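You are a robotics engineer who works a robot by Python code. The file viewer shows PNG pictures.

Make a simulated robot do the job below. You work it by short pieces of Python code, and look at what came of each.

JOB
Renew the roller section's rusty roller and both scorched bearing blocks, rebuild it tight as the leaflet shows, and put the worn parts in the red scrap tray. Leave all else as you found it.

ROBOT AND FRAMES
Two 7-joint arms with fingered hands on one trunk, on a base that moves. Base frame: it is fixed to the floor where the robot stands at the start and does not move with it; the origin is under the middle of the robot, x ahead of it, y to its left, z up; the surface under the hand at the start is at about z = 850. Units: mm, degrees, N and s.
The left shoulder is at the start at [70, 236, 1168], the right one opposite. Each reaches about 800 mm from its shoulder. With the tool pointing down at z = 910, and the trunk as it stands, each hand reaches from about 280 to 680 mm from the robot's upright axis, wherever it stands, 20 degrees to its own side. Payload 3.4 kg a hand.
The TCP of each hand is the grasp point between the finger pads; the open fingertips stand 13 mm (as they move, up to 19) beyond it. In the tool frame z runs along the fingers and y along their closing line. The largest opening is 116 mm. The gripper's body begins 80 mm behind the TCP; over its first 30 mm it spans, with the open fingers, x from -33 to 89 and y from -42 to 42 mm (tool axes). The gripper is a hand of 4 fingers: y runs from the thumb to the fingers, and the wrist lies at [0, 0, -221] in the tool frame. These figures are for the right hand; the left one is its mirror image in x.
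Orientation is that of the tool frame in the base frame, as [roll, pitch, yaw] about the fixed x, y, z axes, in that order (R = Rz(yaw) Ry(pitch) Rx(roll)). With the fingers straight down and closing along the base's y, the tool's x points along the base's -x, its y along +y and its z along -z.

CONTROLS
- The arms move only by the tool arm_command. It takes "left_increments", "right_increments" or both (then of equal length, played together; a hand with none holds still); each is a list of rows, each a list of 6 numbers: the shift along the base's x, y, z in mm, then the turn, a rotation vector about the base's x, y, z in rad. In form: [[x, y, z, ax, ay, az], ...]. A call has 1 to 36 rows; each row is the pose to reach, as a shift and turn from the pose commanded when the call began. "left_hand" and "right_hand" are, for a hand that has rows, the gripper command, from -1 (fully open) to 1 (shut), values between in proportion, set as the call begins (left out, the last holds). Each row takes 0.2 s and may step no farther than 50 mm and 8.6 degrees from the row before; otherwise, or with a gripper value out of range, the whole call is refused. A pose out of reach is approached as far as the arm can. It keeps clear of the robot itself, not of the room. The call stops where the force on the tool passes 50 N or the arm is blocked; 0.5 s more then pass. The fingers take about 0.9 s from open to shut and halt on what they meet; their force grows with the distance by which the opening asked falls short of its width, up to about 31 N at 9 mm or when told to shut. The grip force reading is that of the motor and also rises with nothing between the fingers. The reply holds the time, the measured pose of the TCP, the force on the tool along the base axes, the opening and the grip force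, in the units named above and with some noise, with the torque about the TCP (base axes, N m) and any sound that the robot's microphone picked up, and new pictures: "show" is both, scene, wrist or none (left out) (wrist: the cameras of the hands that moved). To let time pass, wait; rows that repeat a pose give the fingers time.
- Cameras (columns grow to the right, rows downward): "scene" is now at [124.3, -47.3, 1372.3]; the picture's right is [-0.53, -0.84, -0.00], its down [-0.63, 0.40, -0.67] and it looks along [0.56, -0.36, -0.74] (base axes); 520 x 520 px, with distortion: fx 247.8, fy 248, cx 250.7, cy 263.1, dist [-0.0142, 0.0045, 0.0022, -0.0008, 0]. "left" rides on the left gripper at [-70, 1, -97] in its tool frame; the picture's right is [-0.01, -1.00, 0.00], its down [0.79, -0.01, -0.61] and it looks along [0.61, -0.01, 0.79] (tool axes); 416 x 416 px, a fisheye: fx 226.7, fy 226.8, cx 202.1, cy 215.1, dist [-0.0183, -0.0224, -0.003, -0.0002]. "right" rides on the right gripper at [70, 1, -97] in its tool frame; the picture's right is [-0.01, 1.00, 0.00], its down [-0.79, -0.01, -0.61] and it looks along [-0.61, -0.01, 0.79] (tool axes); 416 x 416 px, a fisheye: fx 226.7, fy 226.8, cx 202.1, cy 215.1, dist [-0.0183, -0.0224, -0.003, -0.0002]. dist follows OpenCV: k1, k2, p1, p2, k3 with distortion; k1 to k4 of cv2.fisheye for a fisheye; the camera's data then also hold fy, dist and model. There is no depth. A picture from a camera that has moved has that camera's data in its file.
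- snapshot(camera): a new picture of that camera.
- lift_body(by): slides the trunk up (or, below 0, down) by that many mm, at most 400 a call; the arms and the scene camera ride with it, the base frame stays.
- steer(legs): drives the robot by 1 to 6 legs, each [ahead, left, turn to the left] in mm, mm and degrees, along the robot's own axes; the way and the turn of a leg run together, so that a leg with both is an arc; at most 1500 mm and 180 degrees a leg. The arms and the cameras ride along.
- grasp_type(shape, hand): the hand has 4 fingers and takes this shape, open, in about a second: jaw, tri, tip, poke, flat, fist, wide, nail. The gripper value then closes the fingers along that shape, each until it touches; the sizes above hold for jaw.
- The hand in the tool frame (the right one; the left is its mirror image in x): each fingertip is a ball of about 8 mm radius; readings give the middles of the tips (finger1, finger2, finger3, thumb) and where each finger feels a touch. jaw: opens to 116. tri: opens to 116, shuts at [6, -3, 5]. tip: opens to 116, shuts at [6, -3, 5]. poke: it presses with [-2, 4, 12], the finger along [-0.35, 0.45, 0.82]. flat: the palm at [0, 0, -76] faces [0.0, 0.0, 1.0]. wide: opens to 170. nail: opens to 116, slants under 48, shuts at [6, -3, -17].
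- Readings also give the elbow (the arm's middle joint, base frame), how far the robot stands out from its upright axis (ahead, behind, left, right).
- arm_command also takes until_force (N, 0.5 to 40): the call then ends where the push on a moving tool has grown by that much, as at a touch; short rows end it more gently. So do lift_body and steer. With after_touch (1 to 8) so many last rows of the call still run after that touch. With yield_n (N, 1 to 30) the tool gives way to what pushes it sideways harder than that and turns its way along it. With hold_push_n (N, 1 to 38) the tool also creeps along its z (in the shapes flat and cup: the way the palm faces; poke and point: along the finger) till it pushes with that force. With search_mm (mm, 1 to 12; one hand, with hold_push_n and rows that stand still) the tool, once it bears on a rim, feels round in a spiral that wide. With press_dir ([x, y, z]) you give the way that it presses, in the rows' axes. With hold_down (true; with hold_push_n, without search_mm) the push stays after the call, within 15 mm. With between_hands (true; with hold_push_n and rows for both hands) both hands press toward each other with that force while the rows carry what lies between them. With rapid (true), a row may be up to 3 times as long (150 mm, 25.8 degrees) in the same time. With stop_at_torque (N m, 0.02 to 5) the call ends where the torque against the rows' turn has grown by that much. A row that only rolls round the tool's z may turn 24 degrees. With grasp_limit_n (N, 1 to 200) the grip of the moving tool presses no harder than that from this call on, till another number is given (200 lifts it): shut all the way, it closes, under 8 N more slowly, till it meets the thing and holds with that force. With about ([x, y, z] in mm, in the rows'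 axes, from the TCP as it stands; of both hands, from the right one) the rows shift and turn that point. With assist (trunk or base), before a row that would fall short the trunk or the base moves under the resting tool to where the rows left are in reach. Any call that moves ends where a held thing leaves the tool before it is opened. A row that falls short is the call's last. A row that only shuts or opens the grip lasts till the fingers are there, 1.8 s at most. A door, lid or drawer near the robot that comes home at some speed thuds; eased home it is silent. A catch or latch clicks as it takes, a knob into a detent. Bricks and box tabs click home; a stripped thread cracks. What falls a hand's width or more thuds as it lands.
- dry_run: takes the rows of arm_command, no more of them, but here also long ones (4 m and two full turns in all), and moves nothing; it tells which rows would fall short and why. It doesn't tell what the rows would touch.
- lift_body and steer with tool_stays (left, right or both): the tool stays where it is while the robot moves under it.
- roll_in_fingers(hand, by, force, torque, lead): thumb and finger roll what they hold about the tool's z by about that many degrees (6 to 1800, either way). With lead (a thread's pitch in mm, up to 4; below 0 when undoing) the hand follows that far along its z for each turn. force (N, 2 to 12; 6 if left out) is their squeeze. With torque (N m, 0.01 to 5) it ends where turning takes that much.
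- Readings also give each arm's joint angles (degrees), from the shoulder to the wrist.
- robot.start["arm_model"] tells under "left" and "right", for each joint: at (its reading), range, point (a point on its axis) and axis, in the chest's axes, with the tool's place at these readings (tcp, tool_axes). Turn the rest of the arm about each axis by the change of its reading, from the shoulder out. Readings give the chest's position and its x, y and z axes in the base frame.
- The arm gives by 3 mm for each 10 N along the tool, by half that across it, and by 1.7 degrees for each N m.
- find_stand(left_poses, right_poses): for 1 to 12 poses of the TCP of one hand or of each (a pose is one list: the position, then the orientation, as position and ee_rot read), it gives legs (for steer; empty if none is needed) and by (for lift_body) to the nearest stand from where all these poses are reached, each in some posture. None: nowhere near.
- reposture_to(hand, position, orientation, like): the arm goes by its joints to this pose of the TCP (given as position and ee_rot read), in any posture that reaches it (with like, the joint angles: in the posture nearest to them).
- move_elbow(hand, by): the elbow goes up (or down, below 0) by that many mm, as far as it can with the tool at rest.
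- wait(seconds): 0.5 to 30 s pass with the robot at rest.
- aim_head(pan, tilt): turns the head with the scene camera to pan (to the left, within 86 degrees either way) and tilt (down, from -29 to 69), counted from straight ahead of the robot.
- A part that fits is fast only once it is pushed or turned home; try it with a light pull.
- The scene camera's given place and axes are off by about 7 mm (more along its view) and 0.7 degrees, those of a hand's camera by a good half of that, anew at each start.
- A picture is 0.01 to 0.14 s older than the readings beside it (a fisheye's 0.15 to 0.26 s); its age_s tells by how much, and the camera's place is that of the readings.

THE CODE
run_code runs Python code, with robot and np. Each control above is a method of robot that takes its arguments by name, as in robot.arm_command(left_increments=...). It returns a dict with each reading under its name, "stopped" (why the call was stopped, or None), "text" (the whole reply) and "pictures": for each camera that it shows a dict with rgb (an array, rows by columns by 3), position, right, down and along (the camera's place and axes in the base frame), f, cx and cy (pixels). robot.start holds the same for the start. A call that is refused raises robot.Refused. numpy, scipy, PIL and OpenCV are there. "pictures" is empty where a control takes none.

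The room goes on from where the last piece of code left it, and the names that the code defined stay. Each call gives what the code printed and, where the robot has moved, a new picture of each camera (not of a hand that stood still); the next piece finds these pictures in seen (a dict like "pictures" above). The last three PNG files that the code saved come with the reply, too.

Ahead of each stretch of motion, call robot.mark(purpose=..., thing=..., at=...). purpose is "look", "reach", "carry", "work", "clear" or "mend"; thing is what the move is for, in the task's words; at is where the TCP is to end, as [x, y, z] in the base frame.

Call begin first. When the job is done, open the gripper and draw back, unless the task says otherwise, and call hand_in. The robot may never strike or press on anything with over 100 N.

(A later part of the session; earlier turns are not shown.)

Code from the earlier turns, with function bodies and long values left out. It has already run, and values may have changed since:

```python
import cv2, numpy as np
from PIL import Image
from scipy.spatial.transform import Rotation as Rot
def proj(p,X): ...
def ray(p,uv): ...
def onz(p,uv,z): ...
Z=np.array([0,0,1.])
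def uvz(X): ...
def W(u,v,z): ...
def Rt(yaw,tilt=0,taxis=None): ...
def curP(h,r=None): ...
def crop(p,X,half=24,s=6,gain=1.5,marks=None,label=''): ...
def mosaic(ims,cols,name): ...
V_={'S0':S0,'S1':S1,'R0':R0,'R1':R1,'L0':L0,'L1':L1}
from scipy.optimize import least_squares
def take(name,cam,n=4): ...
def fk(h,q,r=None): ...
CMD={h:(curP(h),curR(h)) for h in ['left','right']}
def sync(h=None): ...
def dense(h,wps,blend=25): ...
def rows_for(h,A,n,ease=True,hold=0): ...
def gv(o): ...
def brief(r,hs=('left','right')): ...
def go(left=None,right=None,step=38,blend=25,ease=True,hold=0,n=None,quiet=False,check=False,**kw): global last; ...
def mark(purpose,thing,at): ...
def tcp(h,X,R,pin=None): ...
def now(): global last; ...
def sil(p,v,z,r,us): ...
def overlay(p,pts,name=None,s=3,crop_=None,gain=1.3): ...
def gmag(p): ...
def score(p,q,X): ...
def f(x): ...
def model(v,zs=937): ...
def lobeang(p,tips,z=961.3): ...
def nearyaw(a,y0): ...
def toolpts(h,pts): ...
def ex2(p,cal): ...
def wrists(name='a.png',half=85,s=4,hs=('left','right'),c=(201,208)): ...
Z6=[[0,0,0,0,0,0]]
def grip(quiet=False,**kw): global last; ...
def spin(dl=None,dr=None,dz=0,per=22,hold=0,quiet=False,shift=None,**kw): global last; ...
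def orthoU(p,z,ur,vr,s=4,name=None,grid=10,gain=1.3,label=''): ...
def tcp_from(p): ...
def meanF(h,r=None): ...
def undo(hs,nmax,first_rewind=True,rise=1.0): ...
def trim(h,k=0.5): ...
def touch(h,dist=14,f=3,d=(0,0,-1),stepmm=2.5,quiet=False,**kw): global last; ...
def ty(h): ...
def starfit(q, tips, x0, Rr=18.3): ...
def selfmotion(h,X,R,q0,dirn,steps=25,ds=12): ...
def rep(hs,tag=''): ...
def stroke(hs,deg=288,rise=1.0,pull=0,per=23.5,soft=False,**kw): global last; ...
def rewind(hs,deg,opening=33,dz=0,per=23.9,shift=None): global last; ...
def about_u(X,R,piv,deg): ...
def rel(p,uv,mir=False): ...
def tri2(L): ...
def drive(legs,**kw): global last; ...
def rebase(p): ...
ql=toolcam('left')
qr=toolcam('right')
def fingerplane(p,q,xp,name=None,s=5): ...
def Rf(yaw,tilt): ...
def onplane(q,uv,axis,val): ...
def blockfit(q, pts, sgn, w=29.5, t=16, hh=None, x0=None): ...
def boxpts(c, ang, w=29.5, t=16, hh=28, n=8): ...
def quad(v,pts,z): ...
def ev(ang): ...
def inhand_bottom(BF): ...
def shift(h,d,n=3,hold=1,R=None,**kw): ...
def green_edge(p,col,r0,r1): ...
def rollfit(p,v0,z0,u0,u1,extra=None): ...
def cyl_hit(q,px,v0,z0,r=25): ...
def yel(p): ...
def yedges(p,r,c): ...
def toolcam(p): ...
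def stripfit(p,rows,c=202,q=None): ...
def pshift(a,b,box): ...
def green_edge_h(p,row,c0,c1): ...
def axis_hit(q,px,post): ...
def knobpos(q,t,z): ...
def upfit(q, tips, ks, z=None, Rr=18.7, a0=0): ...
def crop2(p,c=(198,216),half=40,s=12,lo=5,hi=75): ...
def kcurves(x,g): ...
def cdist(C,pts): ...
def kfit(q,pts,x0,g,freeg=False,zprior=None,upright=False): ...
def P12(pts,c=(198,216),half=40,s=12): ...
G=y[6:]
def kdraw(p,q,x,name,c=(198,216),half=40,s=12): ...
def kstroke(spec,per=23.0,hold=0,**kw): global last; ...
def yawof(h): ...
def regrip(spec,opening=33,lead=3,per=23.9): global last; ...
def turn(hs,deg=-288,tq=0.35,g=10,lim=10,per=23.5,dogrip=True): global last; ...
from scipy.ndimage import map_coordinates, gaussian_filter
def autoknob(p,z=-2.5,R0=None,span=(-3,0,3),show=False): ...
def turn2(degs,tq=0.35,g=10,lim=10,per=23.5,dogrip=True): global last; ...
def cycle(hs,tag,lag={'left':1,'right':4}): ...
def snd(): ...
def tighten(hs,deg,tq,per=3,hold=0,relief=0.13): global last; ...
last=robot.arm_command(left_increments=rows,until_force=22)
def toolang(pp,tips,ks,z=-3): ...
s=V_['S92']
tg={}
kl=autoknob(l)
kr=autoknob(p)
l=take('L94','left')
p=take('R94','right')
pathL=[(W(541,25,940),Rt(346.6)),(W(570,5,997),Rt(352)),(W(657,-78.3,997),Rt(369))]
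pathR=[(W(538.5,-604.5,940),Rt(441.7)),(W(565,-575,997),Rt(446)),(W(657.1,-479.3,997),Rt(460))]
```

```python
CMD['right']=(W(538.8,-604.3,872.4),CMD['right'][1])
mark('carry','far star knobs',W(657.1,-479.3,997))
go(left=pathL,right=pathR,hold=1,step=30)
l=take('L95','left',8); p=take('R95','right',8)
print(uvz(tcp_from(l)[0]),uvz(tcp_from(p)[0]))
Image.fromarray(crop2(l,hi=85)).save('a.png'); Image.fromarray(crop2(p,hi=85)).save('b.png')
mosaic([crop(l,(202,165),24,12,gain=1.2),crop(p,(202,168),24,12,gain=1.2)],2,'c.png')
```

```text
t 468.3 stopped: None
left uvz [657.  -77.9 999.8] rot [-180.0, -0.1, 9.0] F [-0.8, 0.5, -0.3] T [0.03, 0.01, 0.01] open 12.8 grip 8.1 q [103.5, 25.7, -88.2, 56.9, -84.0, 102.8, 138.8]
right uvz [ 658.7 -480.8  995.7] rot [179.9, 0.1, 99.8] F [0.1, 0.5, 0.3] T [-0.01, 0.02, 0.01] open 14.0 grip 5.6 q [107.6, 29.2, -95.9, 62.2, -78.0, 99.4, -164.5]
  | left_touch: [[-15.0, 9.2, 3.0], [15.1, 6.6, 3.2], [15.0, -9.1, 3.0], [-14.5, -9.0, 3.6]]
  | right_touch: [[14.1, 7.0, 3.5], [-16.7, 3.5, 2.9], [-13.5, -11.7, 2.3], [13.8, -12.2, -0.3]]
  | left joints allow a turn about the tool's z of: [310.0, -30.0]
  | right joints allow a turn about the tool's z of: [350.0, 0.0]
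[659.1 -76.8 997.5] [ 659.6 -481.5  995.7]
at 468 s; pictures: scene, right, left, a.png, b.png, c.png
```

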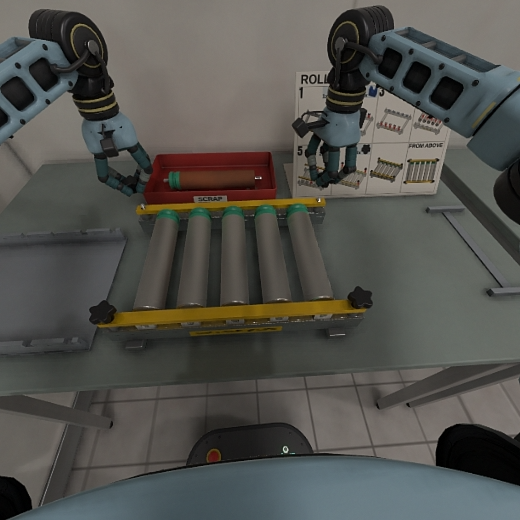

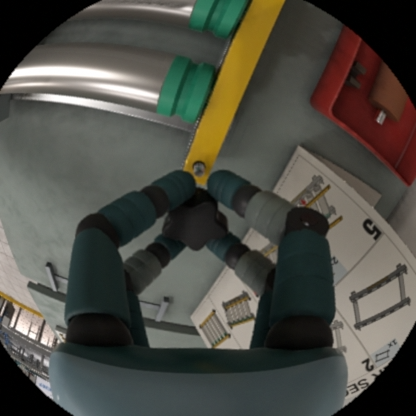

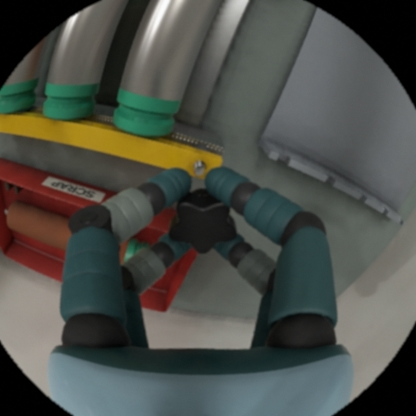

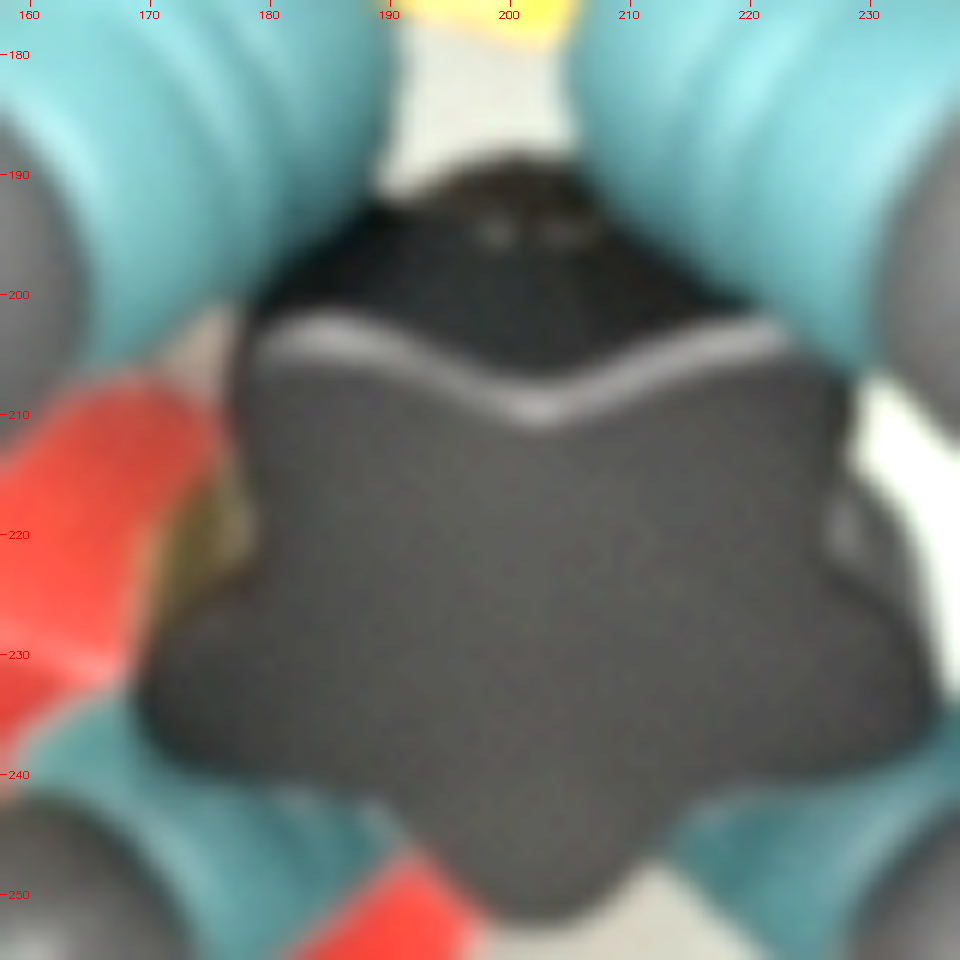

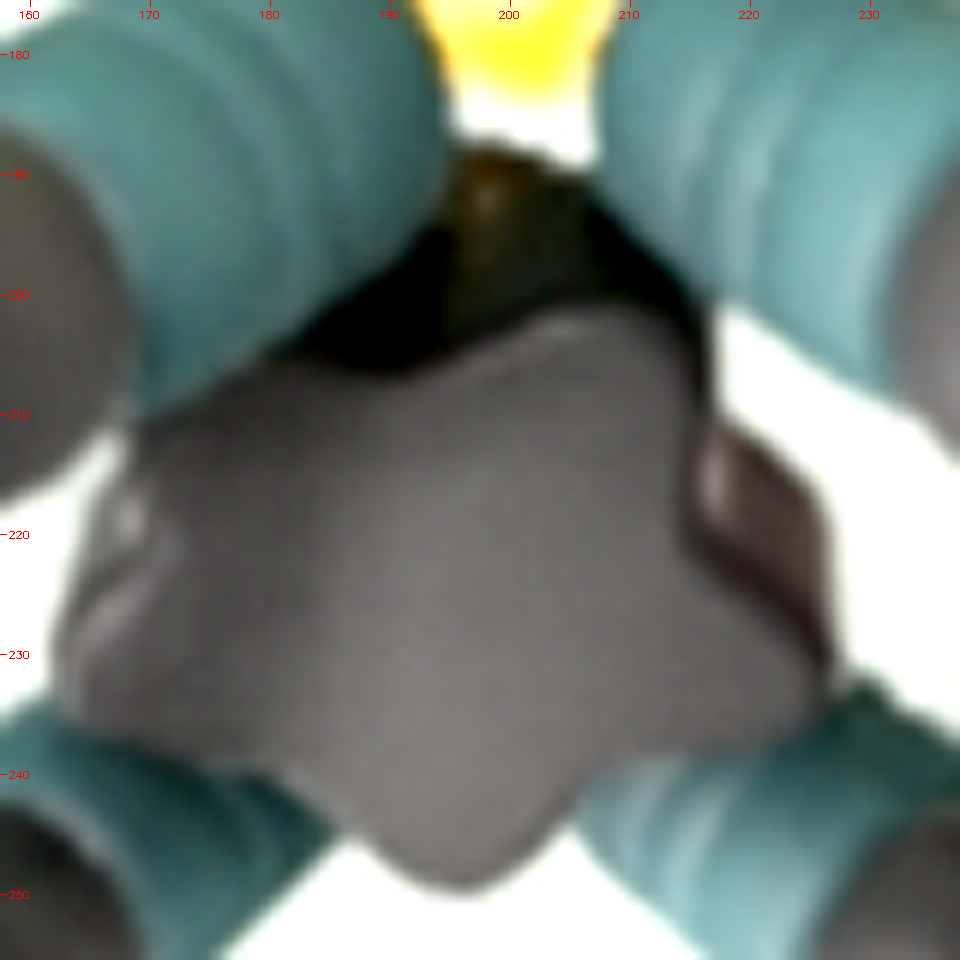

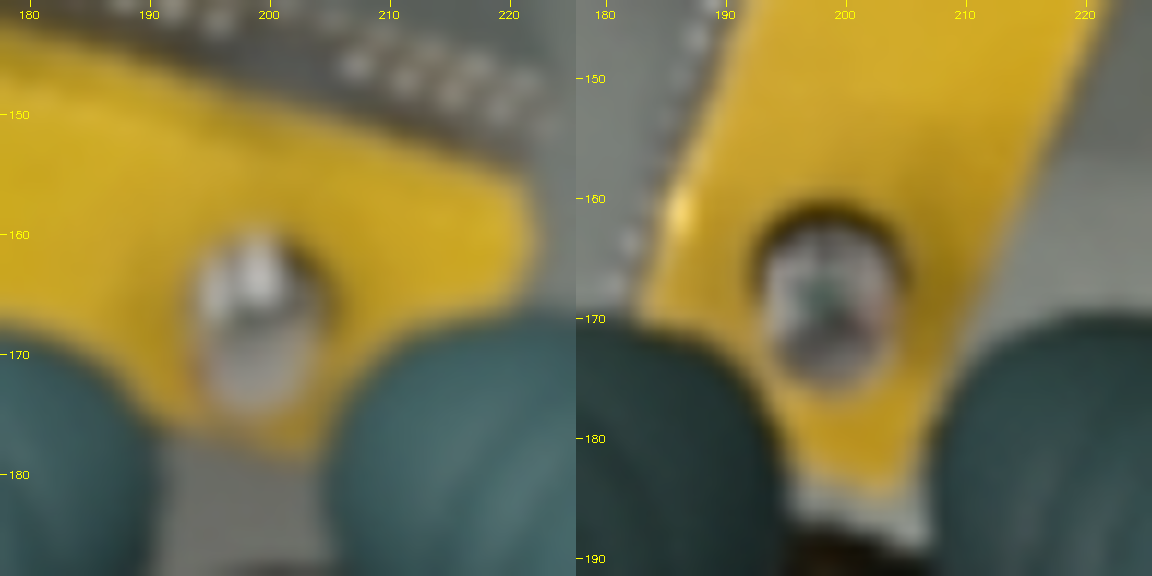

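```python
topL=P12([(535,928),(450,870),(365,802),(230,780),(135,690),(255,560),(240,390),(320,315),(440,355),(535,392),(640,350),(740,322),(855,400),(830,540),(942,700),(850,778),(700,800),(640,870)])
lowL=P12([(165,520),(195,480),(880,495),(912,545),(385,205)])
stL=P12([(440,175),(520,150),(570,157)])
xL=kfit(ql,[topL,lowL,stL],[4,-1,-3,0,0,0],G,zprior=(-3,1))
topR=P12([(460,896),(370,850),(270,775),(150,750),(60,670),(170,545),(135,440),(280,365),(385,378),(490,345),(600,308),(680,380),(685,540),(825,680),(750,752),(620,760),(550,840)])
lowR=P12([(570,168),(545,160),(750,432),(815,495),(90,500)])
stR=P12([(460,142),(490,137),(520,146)])
xR=kfit(qr,[topR,lowR,stR],[-2.5,-4,-2,175,0,0],G,zprior=(-2,1))
print('stud L',onz(ql,(199.2,165.2),64).round(1),onz(ql,(198.4,171.8),53).round(1))
print('stud R',onz(qr,(198.8,165.8),62).round(1),onz(qr,(198.4,173),51).round(1))
mosaic([cv2.resize(kdraw(V_['L95'],ql,xL,0),None,fx=.7,fy=.7),cv2.resize(kdraw(V_['R95'],qr,xR,0),None,fx=.7,fy=.7)],2,'a.png')
```

```text
x [ 2.7 -1.2 -6.1  0.3 -0.9  0.7] sd [0.2 0.1 0.3 0.3 0.6 0.3] rms 0.91 bottom [ 3.  -0.8 18.4]
x [ -2.1  -4.2  -3.  175.2  -2.8   1.2] sd [0.2 0.1 0.3 0.4 0.7 0.4] rms 0.85 bottom [-1.6 -3.  21.5]
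stud L [-0.5  1.3 64. ] [-0.2  1.8 53. ]
stud R [ 2.5 -2.  62. ] [ 1.9 -2.2 51. ]
at 468 s; pictures: a.png
```

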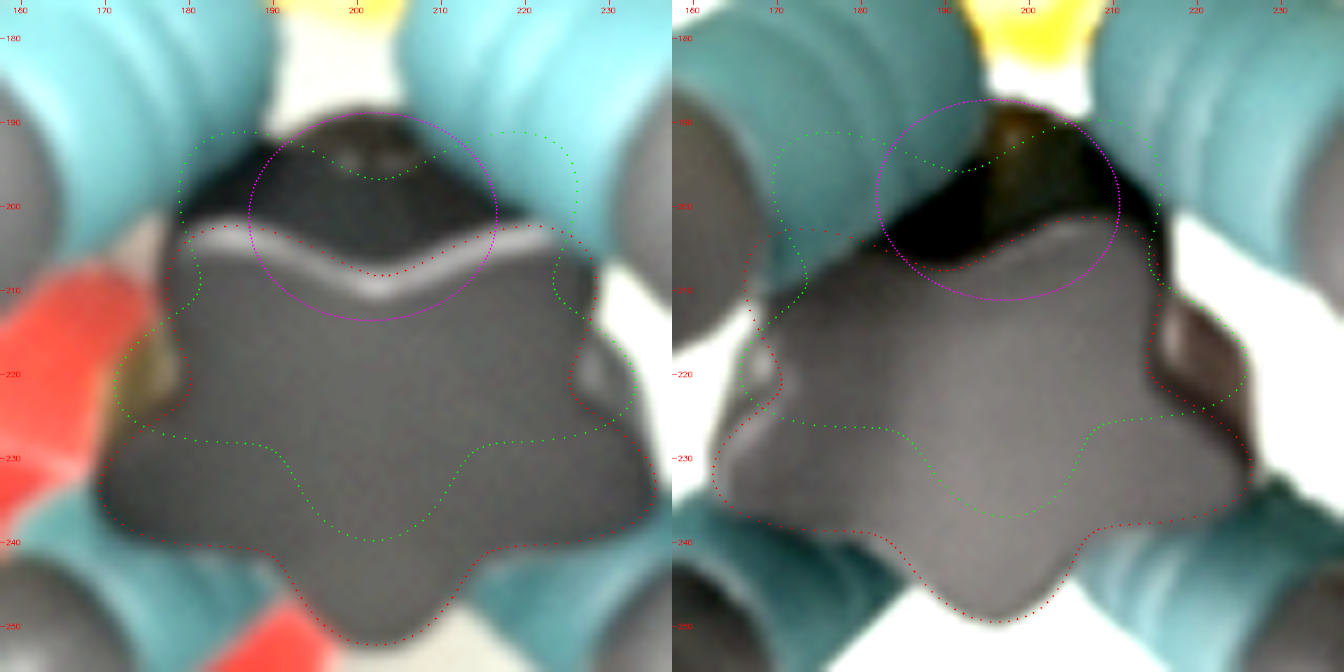

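```python
CMD['left']=(W(658,-77.4,998.5),Rt(369)); CMD['right']=(W(659.1,-481.1,995.7),Rt(459.9))
tg={}
for h,d in (('left',[-5.2,2.1,28.7]),('right',[3.5,0.8,26.5])):
    X,R=CMD[h]; tg[h]=[(X+R.apply([d[0],d[1],12]),R),(X+R.apply(d),R)]
mark('carry','far star knobs',tg['right'][-1][0]-7*Z)
go(**tg,n=4,hold=1,blend=6)
l=take('L96','left'); p=take('R96','right'); print(uvz(tcp_from(l)[0]),uvz(tcp_from(p)[0]))
mosaic([crop(l,(202,190),35,9,gain=1.7),crop(p,(202,190),35,9,gain=1.7)],2,'a.png')
```

```text
t 469.5 stopped: None
left uvz [653.8 -80.8 968.8] rot [-180.0, -0.1, 9.0] F [-1.1, -0.1, -0.5] T [0.06, 0.01, 0.01] open 13.4 grip 5.7 q [100.7, 28.2, -88.8, 62.3, -84.7, 99.7, 141.5]
right uvz [ 657.4 -478.3  969.9] rot [179.9, 0.1, 99.8] F [-1.1, -0.1, -0.2] T [0.01, -0.02, -0.01] open 14.0 grip 5.9 q [105.2, 30.4, -96.4, 65.1, -79.1, 96.4, -163.0]
  | left_touch: [[-14.2, 9.6, 2.6], [15.5, 5.7, 3.5], [13.7, -9.6, 2.6], [-14.2, -10.2, 3.5]]
  | right_touch: [[14.1, 6.5, 3.0], [-17.6, 4.6, 3.8], [-14.9, -12.3, 3.0], [14.0, -13.0, -1.7]]
  | left joints allow a turn about the tool's z of: [310.0, -30.0]
  | right joints allow a turn about the tool's z of: [340.0, 0.0]
[653.8 -81.  967.4] [ 658.3 -479.1  969.1]
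at 470 s; pictures: scene, right, left, a.png
```

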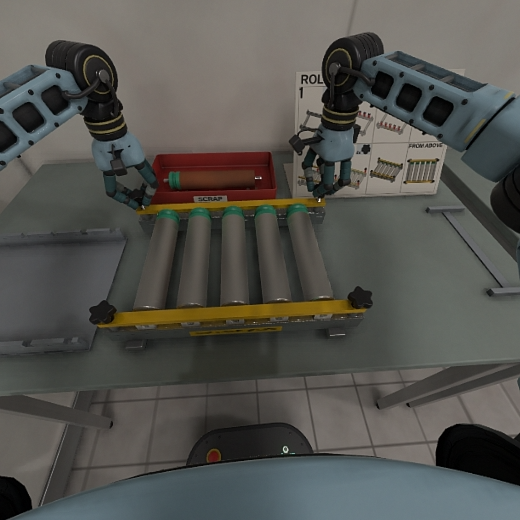

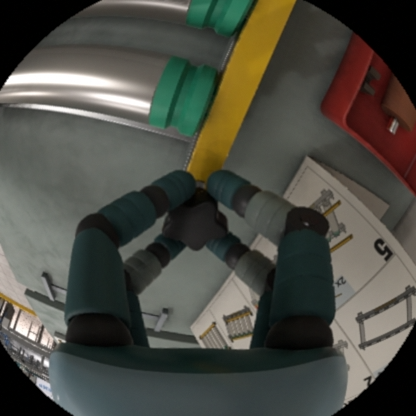

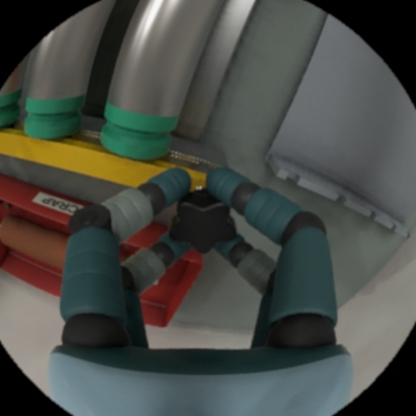

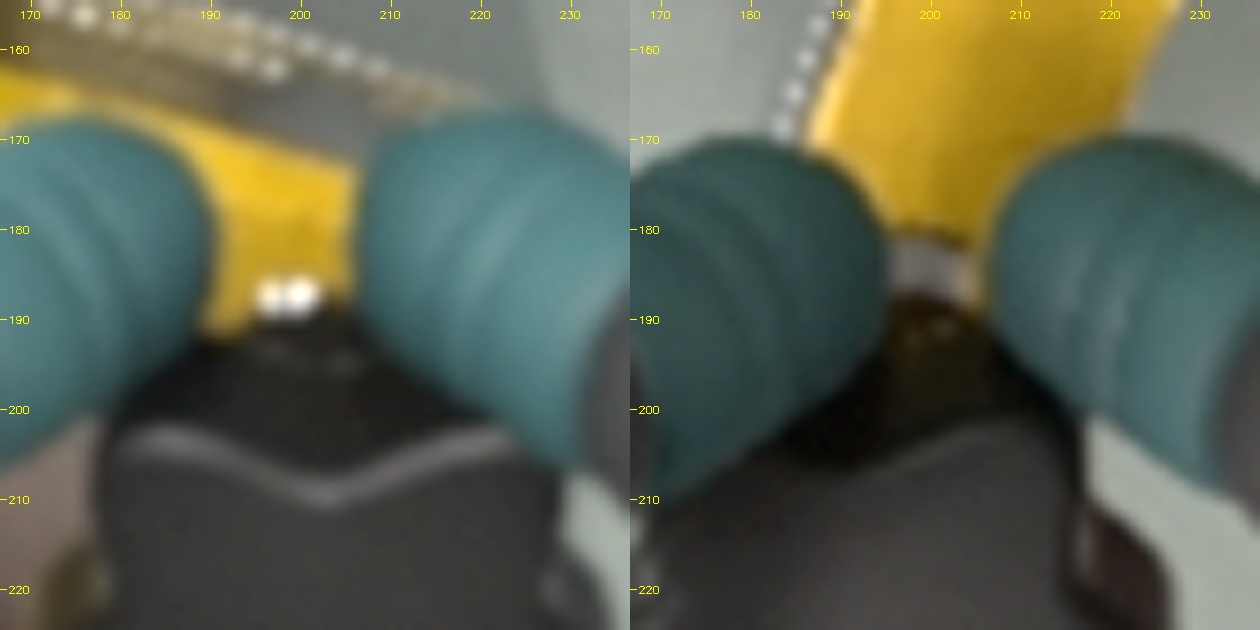

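```python
sL=onz(ql,(199.5,185.6),33.8)+[4.5,0,0]; sR=onz(qr,(198.5,179.4),35.8)-[4.5,0,0]; print(sL,sR)
# the same from the change of the measured pose
for h,a,b,s0 in (('left','L95','L96',[-0.4,1.5,64]),('right','R95','R96',[2.2,-2.1,62])):
    Xa,Ra=tcp_from(V_[a]); Xb,Rb=tcp_from(V_[b]); print(h,Rb.inv().apply(Xa+Ra.apply(s0)-Xb).round(1))
```

```text
[ 4.96587518  0.82324235 33.8       ] [ 0.39006808 -1.78963762 35.8       ]
left [ 5.9 -0.8 34. ]
right [-0.4 -1.7 35.4]
at 470 s; pictures: none, as the robot has not moved
```

```python
dl=CMD['left'][1].apply([0,0.6,0]); dr=CMD['right'][1].apply([1.5,1.3,0])
rowsL=[[float(t) for t in dl+[0,0,-0.2-1.4*i]]+[0,0,0] for i in range(8)]
rowsR=[[float(t) for t in dr+[0,0,-0.2-1.4*i]]+[0,0,0] for i in range(8)]
last=robot.arm_command(left_increments=rowsL,right_increments=rowsR,until_force=3)
for h in ('left','right'): CMD[h]=(curP(h),CMD[h][1])
brief(last)
l=take('L97','left'); p=take('R97','right'); print(uvz(tcp_from(l)[0]),uvz(tcp_from(p)[0]))
mosaic([crop(l,(202,208),50,6,gain=1.9),crop(p,(202,208),50,6,gain=1.9)],2,'a.png')
```

```text
t 471.3 stopped: stopped in row 7 (right hand): the force on the tool changed by as much as was asked; the commanded pose now lies on the row's line, as far along as the tool got
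left uvz [655.5 -81.9 963.4] rot [-180.0, -0.1, 9.0] F [-0.2, 0.0, -0.3] T [0.0, 0.02, 0.0] open 13.4 grip 5.4 q [100.2, 28.0, -88.9, 62.1, -84.9, 99.2, 141.3]
right uvz [ 659.2 -475.2  965.2] rot [179.9, 0.1, 99.8] F [0.0, -0.2, 1.0] T [-0.01, 0.01, 0.02] open 13.9 grip 7.4 q [104.8, 29.9, -96.4, 64.6, -79.2, 96.2, -163.0]
  | left_touch: [[-13.8, 9.0, 2.4], [14.4, 5.7, 3.1], [14.2, -9.0, 3.2], [-14.5, -10.5, 2.4]]
  | right_touch: [[14.7, 6.9, 2.1], [-16.5, 4.1, 2.7], [-14.3, -12.0, 2.5], [14.0, -12.2, -1.9]]
  | left joints allow a turn about the tool's z of: [310.0, -30.0]
  | right joints allow a turn about the tool's z of: [340.0, 0.0]
  | stopped in row 7 (right hand): the force on the tool changed by as much as was asked; the commanded pose now lies on the row's line, as far along as the tool got
[656.2 -81.4 963. ] [ 660.8 -475.7  966.7]
at 471 s; pictures: scene, left, a.png
```

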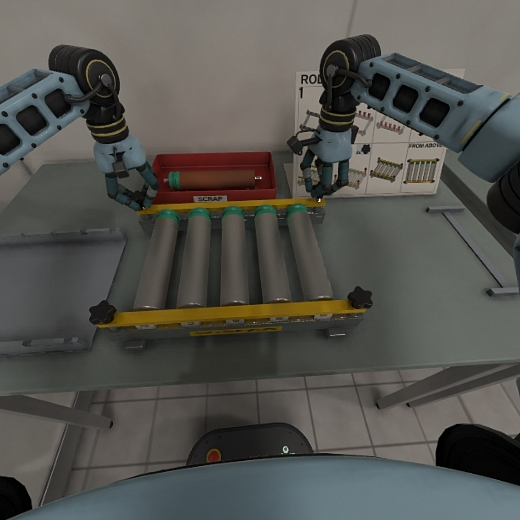

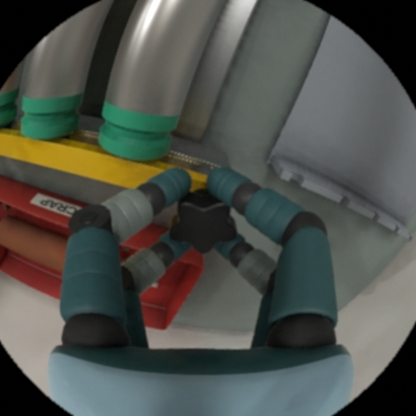

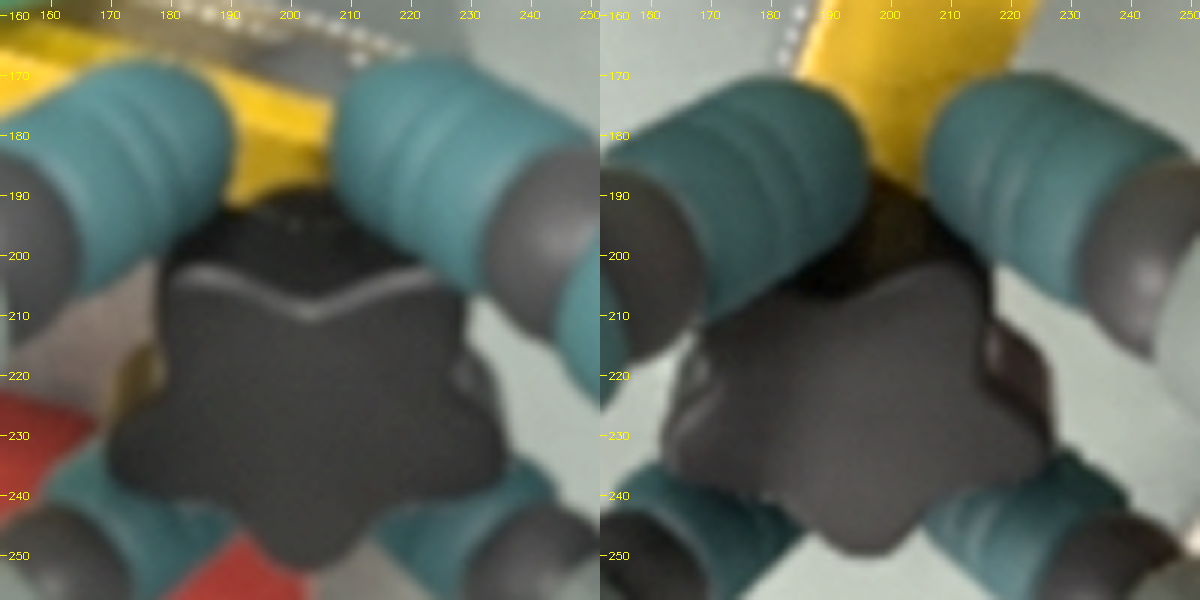

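```python
def handshift(a,b,depth,boxes):
    q=toolcam(a); A=gaussian_filter(a['rgb'].astype(float),(0.8,0.8,0)); B=gaussian_filter(b['rgb'].astype(float),(0.8,0.8,0))
    px=np.vstack([np.stack(np.meshgrid(np.arange(x0,x1,1.),np.arange(y0,y1,1.)),-1).reshape(-1,2) for x0,y0,x1,y1 in boxes])
    d=ray(q,px); X=q['position']+d*((depth-q['position'][2])/d[:,2])[:,None]
    ch=lambda I,uv: np.stack([map_coordinates(I[...,c],[uv[:,1],uv[:,0]],order=1) for c in range(3)],1)
    nrm=lambda v: v/(v.sum(1,keepdims=True)+20)
    va=ch(A,px)
    def f(t):
        vb=ch(B,proj(q,X-t)); return np.r_[(nrm(vb)-nrm(va)).ravel()*300,(vb.mean(1)/vb.mean()-va.mean(1)/va.mean())*15]
    best=min((least_squares(f,[0,0,z0],diff_step=None,x_scale=1,loss='soft_l1',f_scale=3) for z0 in (0.5,3,6)),key=lambda s:s.cost)
    return best.x.round(2)
tR=handshift(V_['R96'],V_['R97'],35.8,[(145,45,290,150),(185,150,235,168)]); tL=handshift(V_['L96'],V_['L97'],33.8,[(20,110,180,168)])
print(tR,tL)
print('stud R',np.array([0,-1.75,35.8])-tR,'stud L',np.array([5.3,0.2,33.8])-tL)
```

```text
[1.59 2.05 3.42] [1.56 0.93 5.19]
stud R [-1.59 -3.8  32.38] stud L [ 3.74 -0.73 28.61]
at 471 s; pictures: none, as the robot has not moved
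```

```python
mark('work','far star knobs',CMD['right'][0]-4*Z)
last=robot.arm_command(left_increments=Z6*6,right_increments=Z6*6,hold_push_n=4)
for h in ('left','right'): CMD[h]=(curP(h),CMD[h][1])
brief(last)
l=take('L98','left'); p=take('R98','right'); print(uvz(tcp_from(l)[0]),uvz(tcp_from(p)[0]))
tR=handshift(V_['R96'],p,35.8,[(145,45,290,150),(185,150,235,168)]); tL=handshift(V_['L96'],l,33.8,[(20,110,180,168)])
print('stud R',np.array([0,-1.75,35.8])-tR,'stud L',np.array([5.3,0.2,33.8])-tL)
Image.fromarray(crop2(l,hi=85)).save('a.png'); Image.fromarray(crop2(p,hi=85)).save('b.png')
```

```text
t 472.8 stopped: None
left uvz [653.7 -80.9 962.6] rot [-180.0, -0.2, 9.0] F [0.3, 0.2, 3.3] T [-0.01, -0.02, 0.03] open 14.3 grip 7.4 q [100.1, 28.2, -89.0, 62.3, -85.0, 99.0, 141.3]
right uvz [ 659.1 -475.   965.4] rot [179.8, 0.2, 99.8] F [0.9, 0.2, 3.8] T [-0.04, 0.01, 0.01] open 13.2 grip 8.4 q [104.6, 29.7, -96.4, 64.2, -79.3, 96.1, -163.2]
  | left_mean force: [0.08, -0.04, 2.75]
  | left_touch: [[-13.8, 8.1, 3.4], [15.2, 5.2, 2.9], [14.4, -9.2, 3.1], [-14.4, -9.2, 2.2]]
  | right_mean force: [0.35, -0.35, 3.23]
  | right_touch: [[15.6, 5.6, 3.3], [-16.8, 2.8, 2.3], [-14.0, -12.0, 2.2], [13.9, -11.9, -1.3]]
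  | left joints allow a turn about the tool's z of: [310.0, -30.0]
  | right joints allow a turn about the tool's z of: [340.0, 0.0]
[654.8 -81.4 961.8] [ 660.7 -475.4  965.1]
stud R [-1.71 -4.02 31.77] stud L [ 4.18  0.18 27.51]
at 473 s; pictures: scene, a.png, b.png
```

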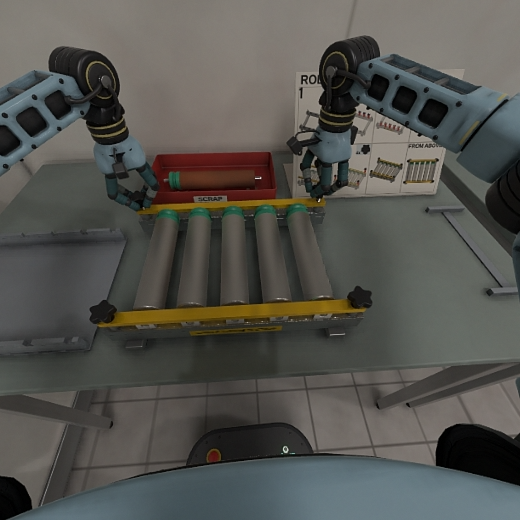

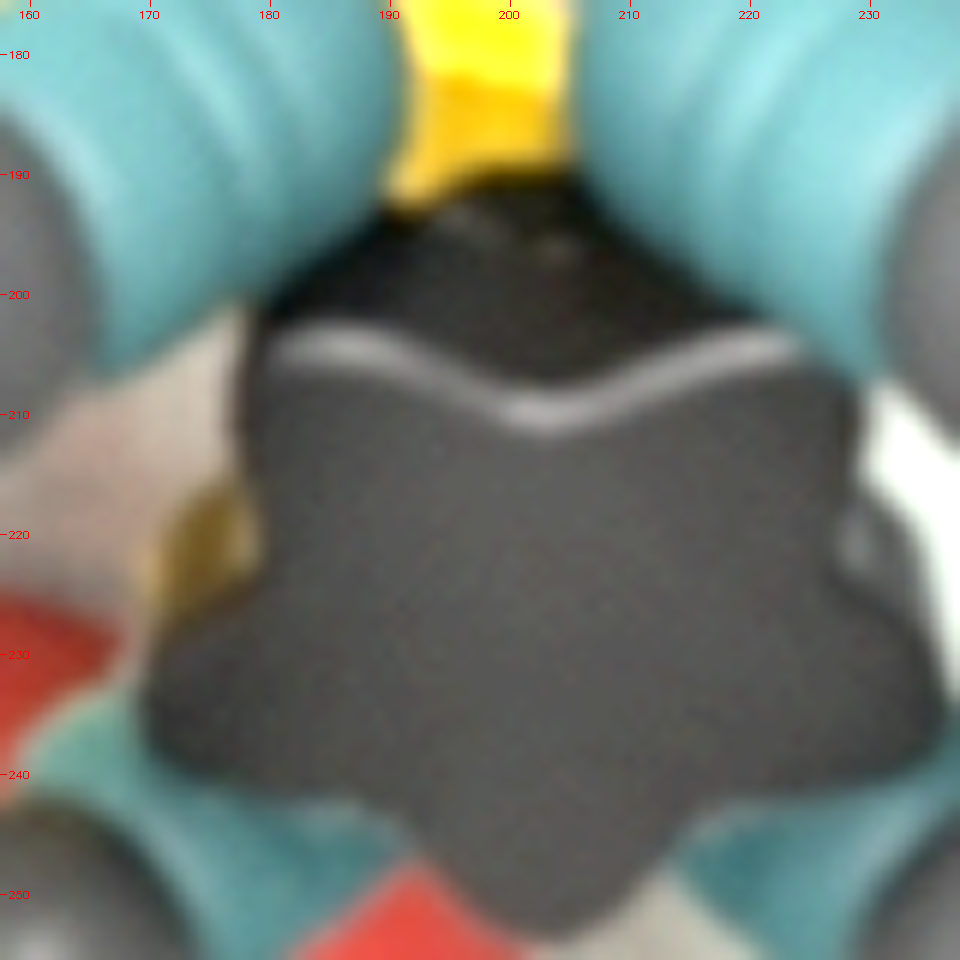

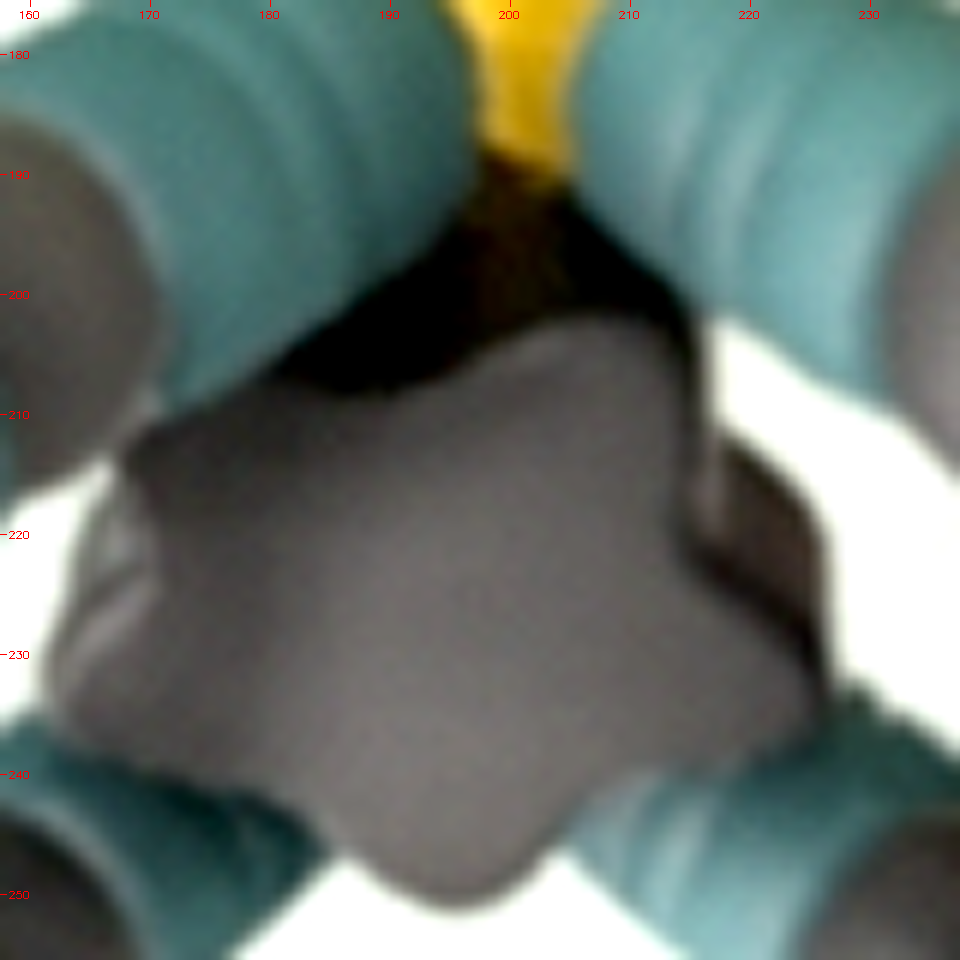

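```python
def free(k,t,ks):
    r=upfit(toolcam(V_[k]),t,ks); z=tcp_from(V_[k])[0][2]; print(k,r,'top',round(z-r[0][2],1))
free('L98',[(203,253.7),(236.3,235),(169,234.5),(179,203.5)],[0,1,4,3])
free('R98',[(195.5,251.3),(226.3,234),(211,202.3),(161.3,233)],[0,1,2,4])
free('L93',[(200,248),(233.6,229.5),(222,197),(177,197),(166.7,230)],range(5))
free('R93',[(206.7,247.7),(239.3,230.5),(230,199.5),(185.5,199),(174.3,230.3)],range(5))
free('L72',[(195.5,249),(225.7,228),(209,197.5),(162.2,232)],[0,1,2,4])
free('R73',[(200.5,246.5),(227.3,227.5),(205,198.5),(164.5,233.5)],[0,1,2,4])
free('R74',[(200.5,246),(227.3,222.5),(204,193.7),(164.5,233.5)],[0,1,2,4])
free('L78',[(202.7,245.2),(235,228),(225,196.5),(181,195.7),(170,227.7)],range(5))
free('R78',[(194.5,245.3),(231.5,236.5),(235,205),(193.5,193),(169.8,220)],range(5))
topR=P12([(455,912),(365,865),(265,795),(140,775),(48,680),(160,555),(120,465),(270,385),(370,397),(480,360),(600,317),(678,390),(680,550),(820,690),(745,768),(620,775),(545,855)])
lowR=P12([(560,185),(750,445),(815,505),(85,520)])
stR=P12([(490,150),(520,158)])
xR=kfit(qr,[topR,lowR,stR],xR,G,zprior=(-3,1))
s=take('S98','scene'); mosaic([crop(s,W(659,-78.3,950),20,15,gain=2),crop(s,W(657.1,-479.3,950),20,15,gain=2)],2,'b.png')
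```

```text
L98 (array([ 0.8, -1.1, -8.1]), np.float64(-0.7), np.float64(1.7)) top 969.9
R98 (array([-2.1, -4.5, -3.2]), np.float64(-2.6), np.float64(4.6)) top 968.3
L93 (array([-0.5,  0.3, -5.1]), np.float64(-0.6), np.float64(0.8)) top 880.4
R93 (array([-0.4,  3.4, -2.3]), np.float64(0.4), np.float64(0.4)) top 875.2
L72 (array([ 2.7,  4.8, -2.2]), np.float64(-6.3), np.float64(2.8)) top 963.8
R73 (array([-3.9, -4.7,  1.3]), np.float64(-11.6), np.float64(6.5)) top 962.5
R74 (array([ 0.2, -4.9, -1.6]), np.float64(-14.4), np.float64(1.8)) top 965.8
L78 (array([ 1.2, -1.2, -1.6]), np.float64(0.1), np.float64(0.4)) top 964.1
R78 (array([ 0.1,  2.2, -1.7]), np.float64(-17.2), np.float64(0.7)) top 963.3
x [ -2.2  -4.4  -4.2 175.1  -2.5   1.2] sd [0.2 0.1 0.3 0.4 0.7 0.4] rms 0.77 bottom [-1.7 -3.3 20.3]
at 473 s; pictures: b.png
```

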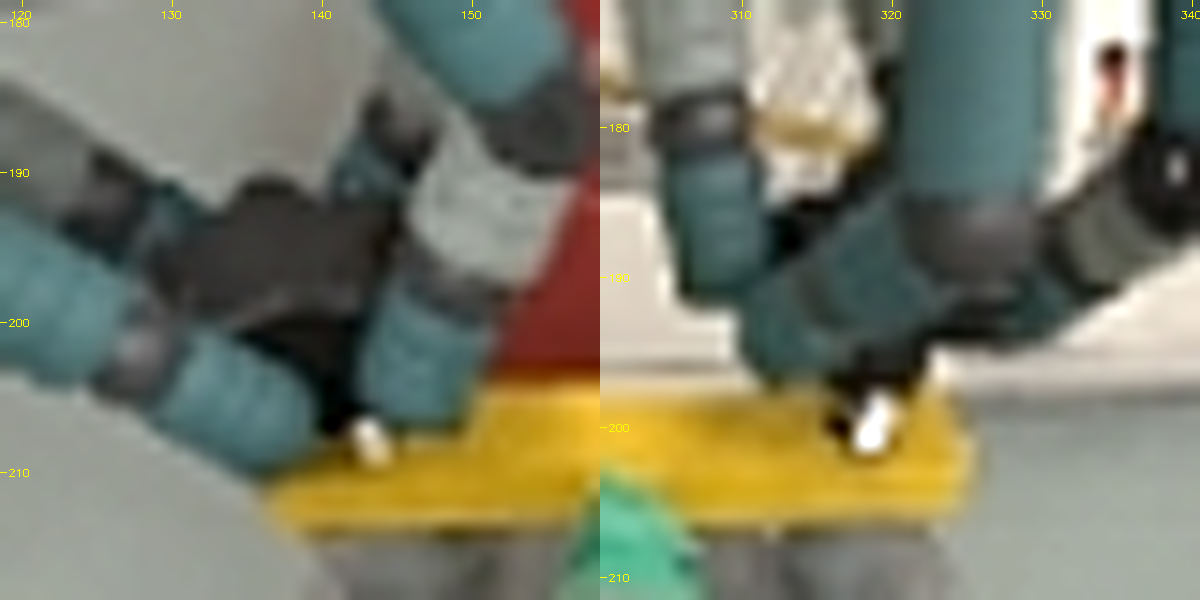

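```python
kstroke({'left':(-287,(3.6,-0.8),0,(0,0,0)),'right':(-287,(-1.9,-3.8),0,(0,0,0))},per=8.5,hold=1,hold_push_n=3,stop_at_torque=0.4)
for h in ('left','right'): sync(h)
brief(last)
l=take('L99','left'); p=take('R99','right'); s=take('S99','scene'); print(uvz(tcp_from(l)[0]),uvz(tcp_from(p)[0]),snd())
mosaic([crop(l,(202,205),50,6,gain=1.9),crop(p,(202,205),50,6,gain=1.9)],2,'a.png')
mosaic([crop(s,W(659,-78.3,950),20,15,gain=2),crop(s,W(657.1,-479.3,950),20,15,gain=2)],2,'b.png')
```

```text
t 480.2 stopped: None
left uvz [660.1 -82.2 956.3] rot [-179.9, -0.1, 82.2] F [4.3, 1.2, 2.4] T [-0.03, -0.02, 0.04] open 12.6 grip 7.8 q [97.1, 26.7, -84.4, 60.1, -89.1, 100.8, -146.3]
right uvz [ 654.8 -474.4  958.8] rot [179.8, 0.0, 173.1] F [-0.8, -2.8, 2.9] T [-0.03, -0.04, 0.04] open 12.9 grip 8.0 q [109.0, 30.4, -104.7, 67.0, -73.2, 91.7, 123.8]
  | left_touch: [[-14.0, 8.8, 3.2], [14.3, 7.2, 3.4], [15.3, -8.7, 2.8], [-14.2, -7.9, 3.1]]
  | right_touch: [[14.3, 4.8, 2.4], [-16.8, 1.9, 1.4], [-14.3, -12.3, 0.6], [14.5, -13.6, -3.8]]
  | left joints allow a turn about the tool's z of: [20.0, -320.0]
  | right joints allow a turn about the tool's z of: [50.0, -290.0]
[659.5 -80.5 957.1] [ 655.5 -473.8  959. ] []
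at 480 s; pictures: scene, right, left, a.png, b.png
```

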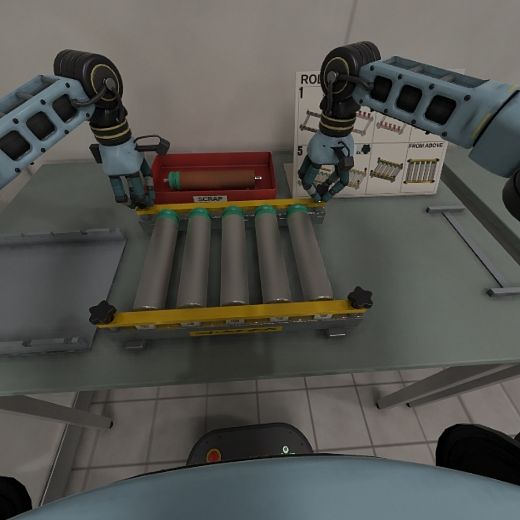

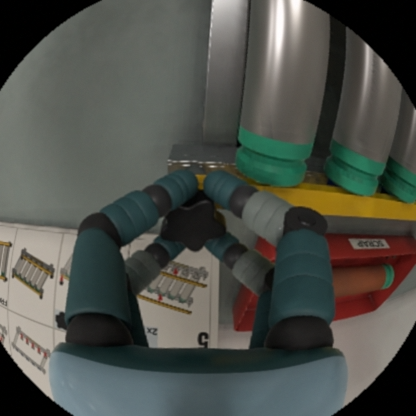

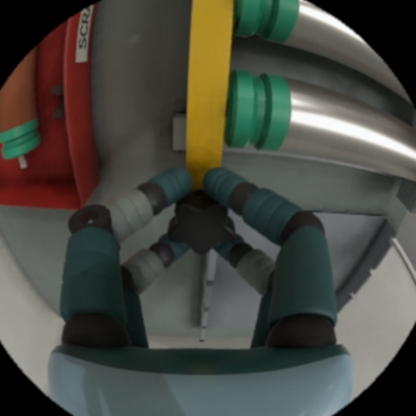

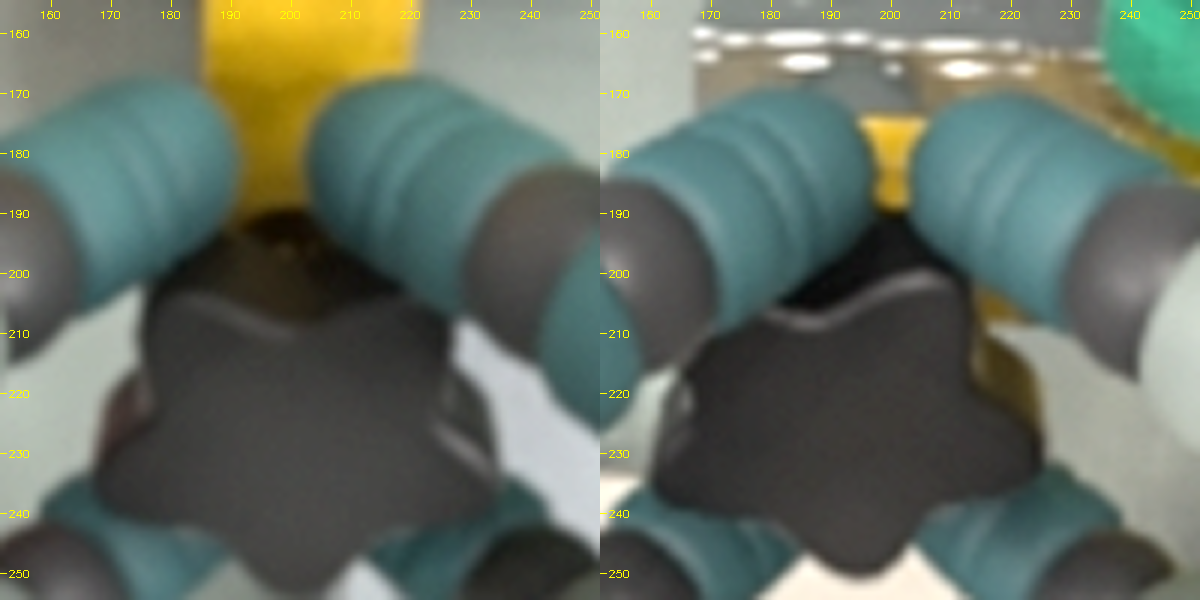

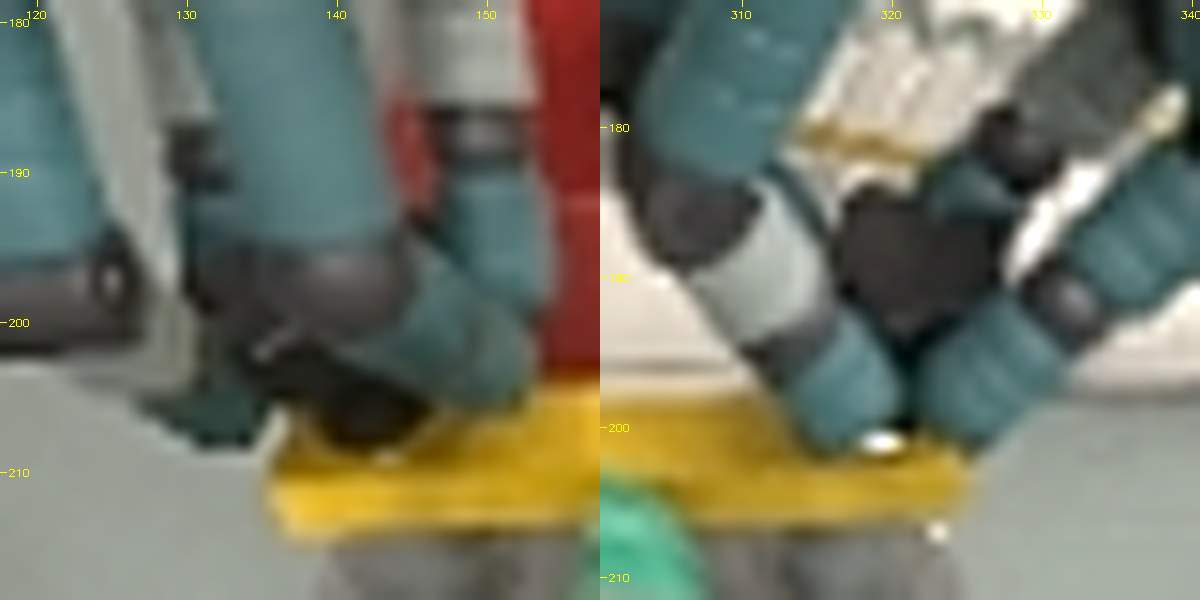

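```python
print(upfit(ql,[(202,254),(234.7,235.5),(167,235),(178,203)],[0,1,4,3],z=-6.5),upfit(qr,[(195,250.7),(225.5,232),(208.5,200),(159.7,235)],[0,1,2,4],z=-4.5))
sl=CMD['left'][1].apply([2.6,0.4,-3.5]); sr=CMD['right'][1].apply([-1.7,-5.2,-2.3])
TOT={'left':287,'right':283}
regrip({'left':(287,sl),'right':(258,sr)},opening=35,lead=4)
brief(last)
l=take('L100','left'); p=take('R100','right'); KN={'left':autoknob(l)[0],'right':autoknob(p)[0]}; print(uvz(tcp_from(l)[0]),uvz(tcp_from(p)[0]),KN)
mosaic([crop(l,(202,208),45,7,gain=1.9),crop(p,(202,208),45,7,gain=1.9)],2,'a.png')
```

```text
(array([ 2.3, -0.3, -6.5]), np.float64(-0.3), np.float64(2.7)) (array([-0.6, -5.4, -4.5]), np.float64(-5.4), np.float64(1.2))
t 484.2 stopped: None
left uvz [658.5 -79.2 960.9] rot [-179.7, -0.2, 9.0] F [-0.4, 0.5, 1.1] T [0.02, 0.0, 0.0] open 34.5 grip 0.1 q [97.8, 27.1, -85.5, 60.3, -88.3, 100.5, 140.5]
right uvz [ 654.8 -479.7  959.2] rot [179.6, 0.3, 71.1] F [-0.7, 1.1, 0.1] T [0.02, -0.04, 0.01] open 34.7 grip 0.0 q [101.6, 31.6, -92.0, 66.9, -83.1, 97.4, -133.4]
  | left joints allow a turn about the tool's z of: [310.0, -30.0]
  | right joints allow a turn about the tool's z of: [310.0, -30.0]
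[660.  -79.3 959.7] [ 656.6 -482.   959. ] {'left': array([ 1.6,  0.6, -1.3]), 'right': array([-0.8, -0.4, -5.7])}
at 484 s; pictures: scene, right, left, a.png
```

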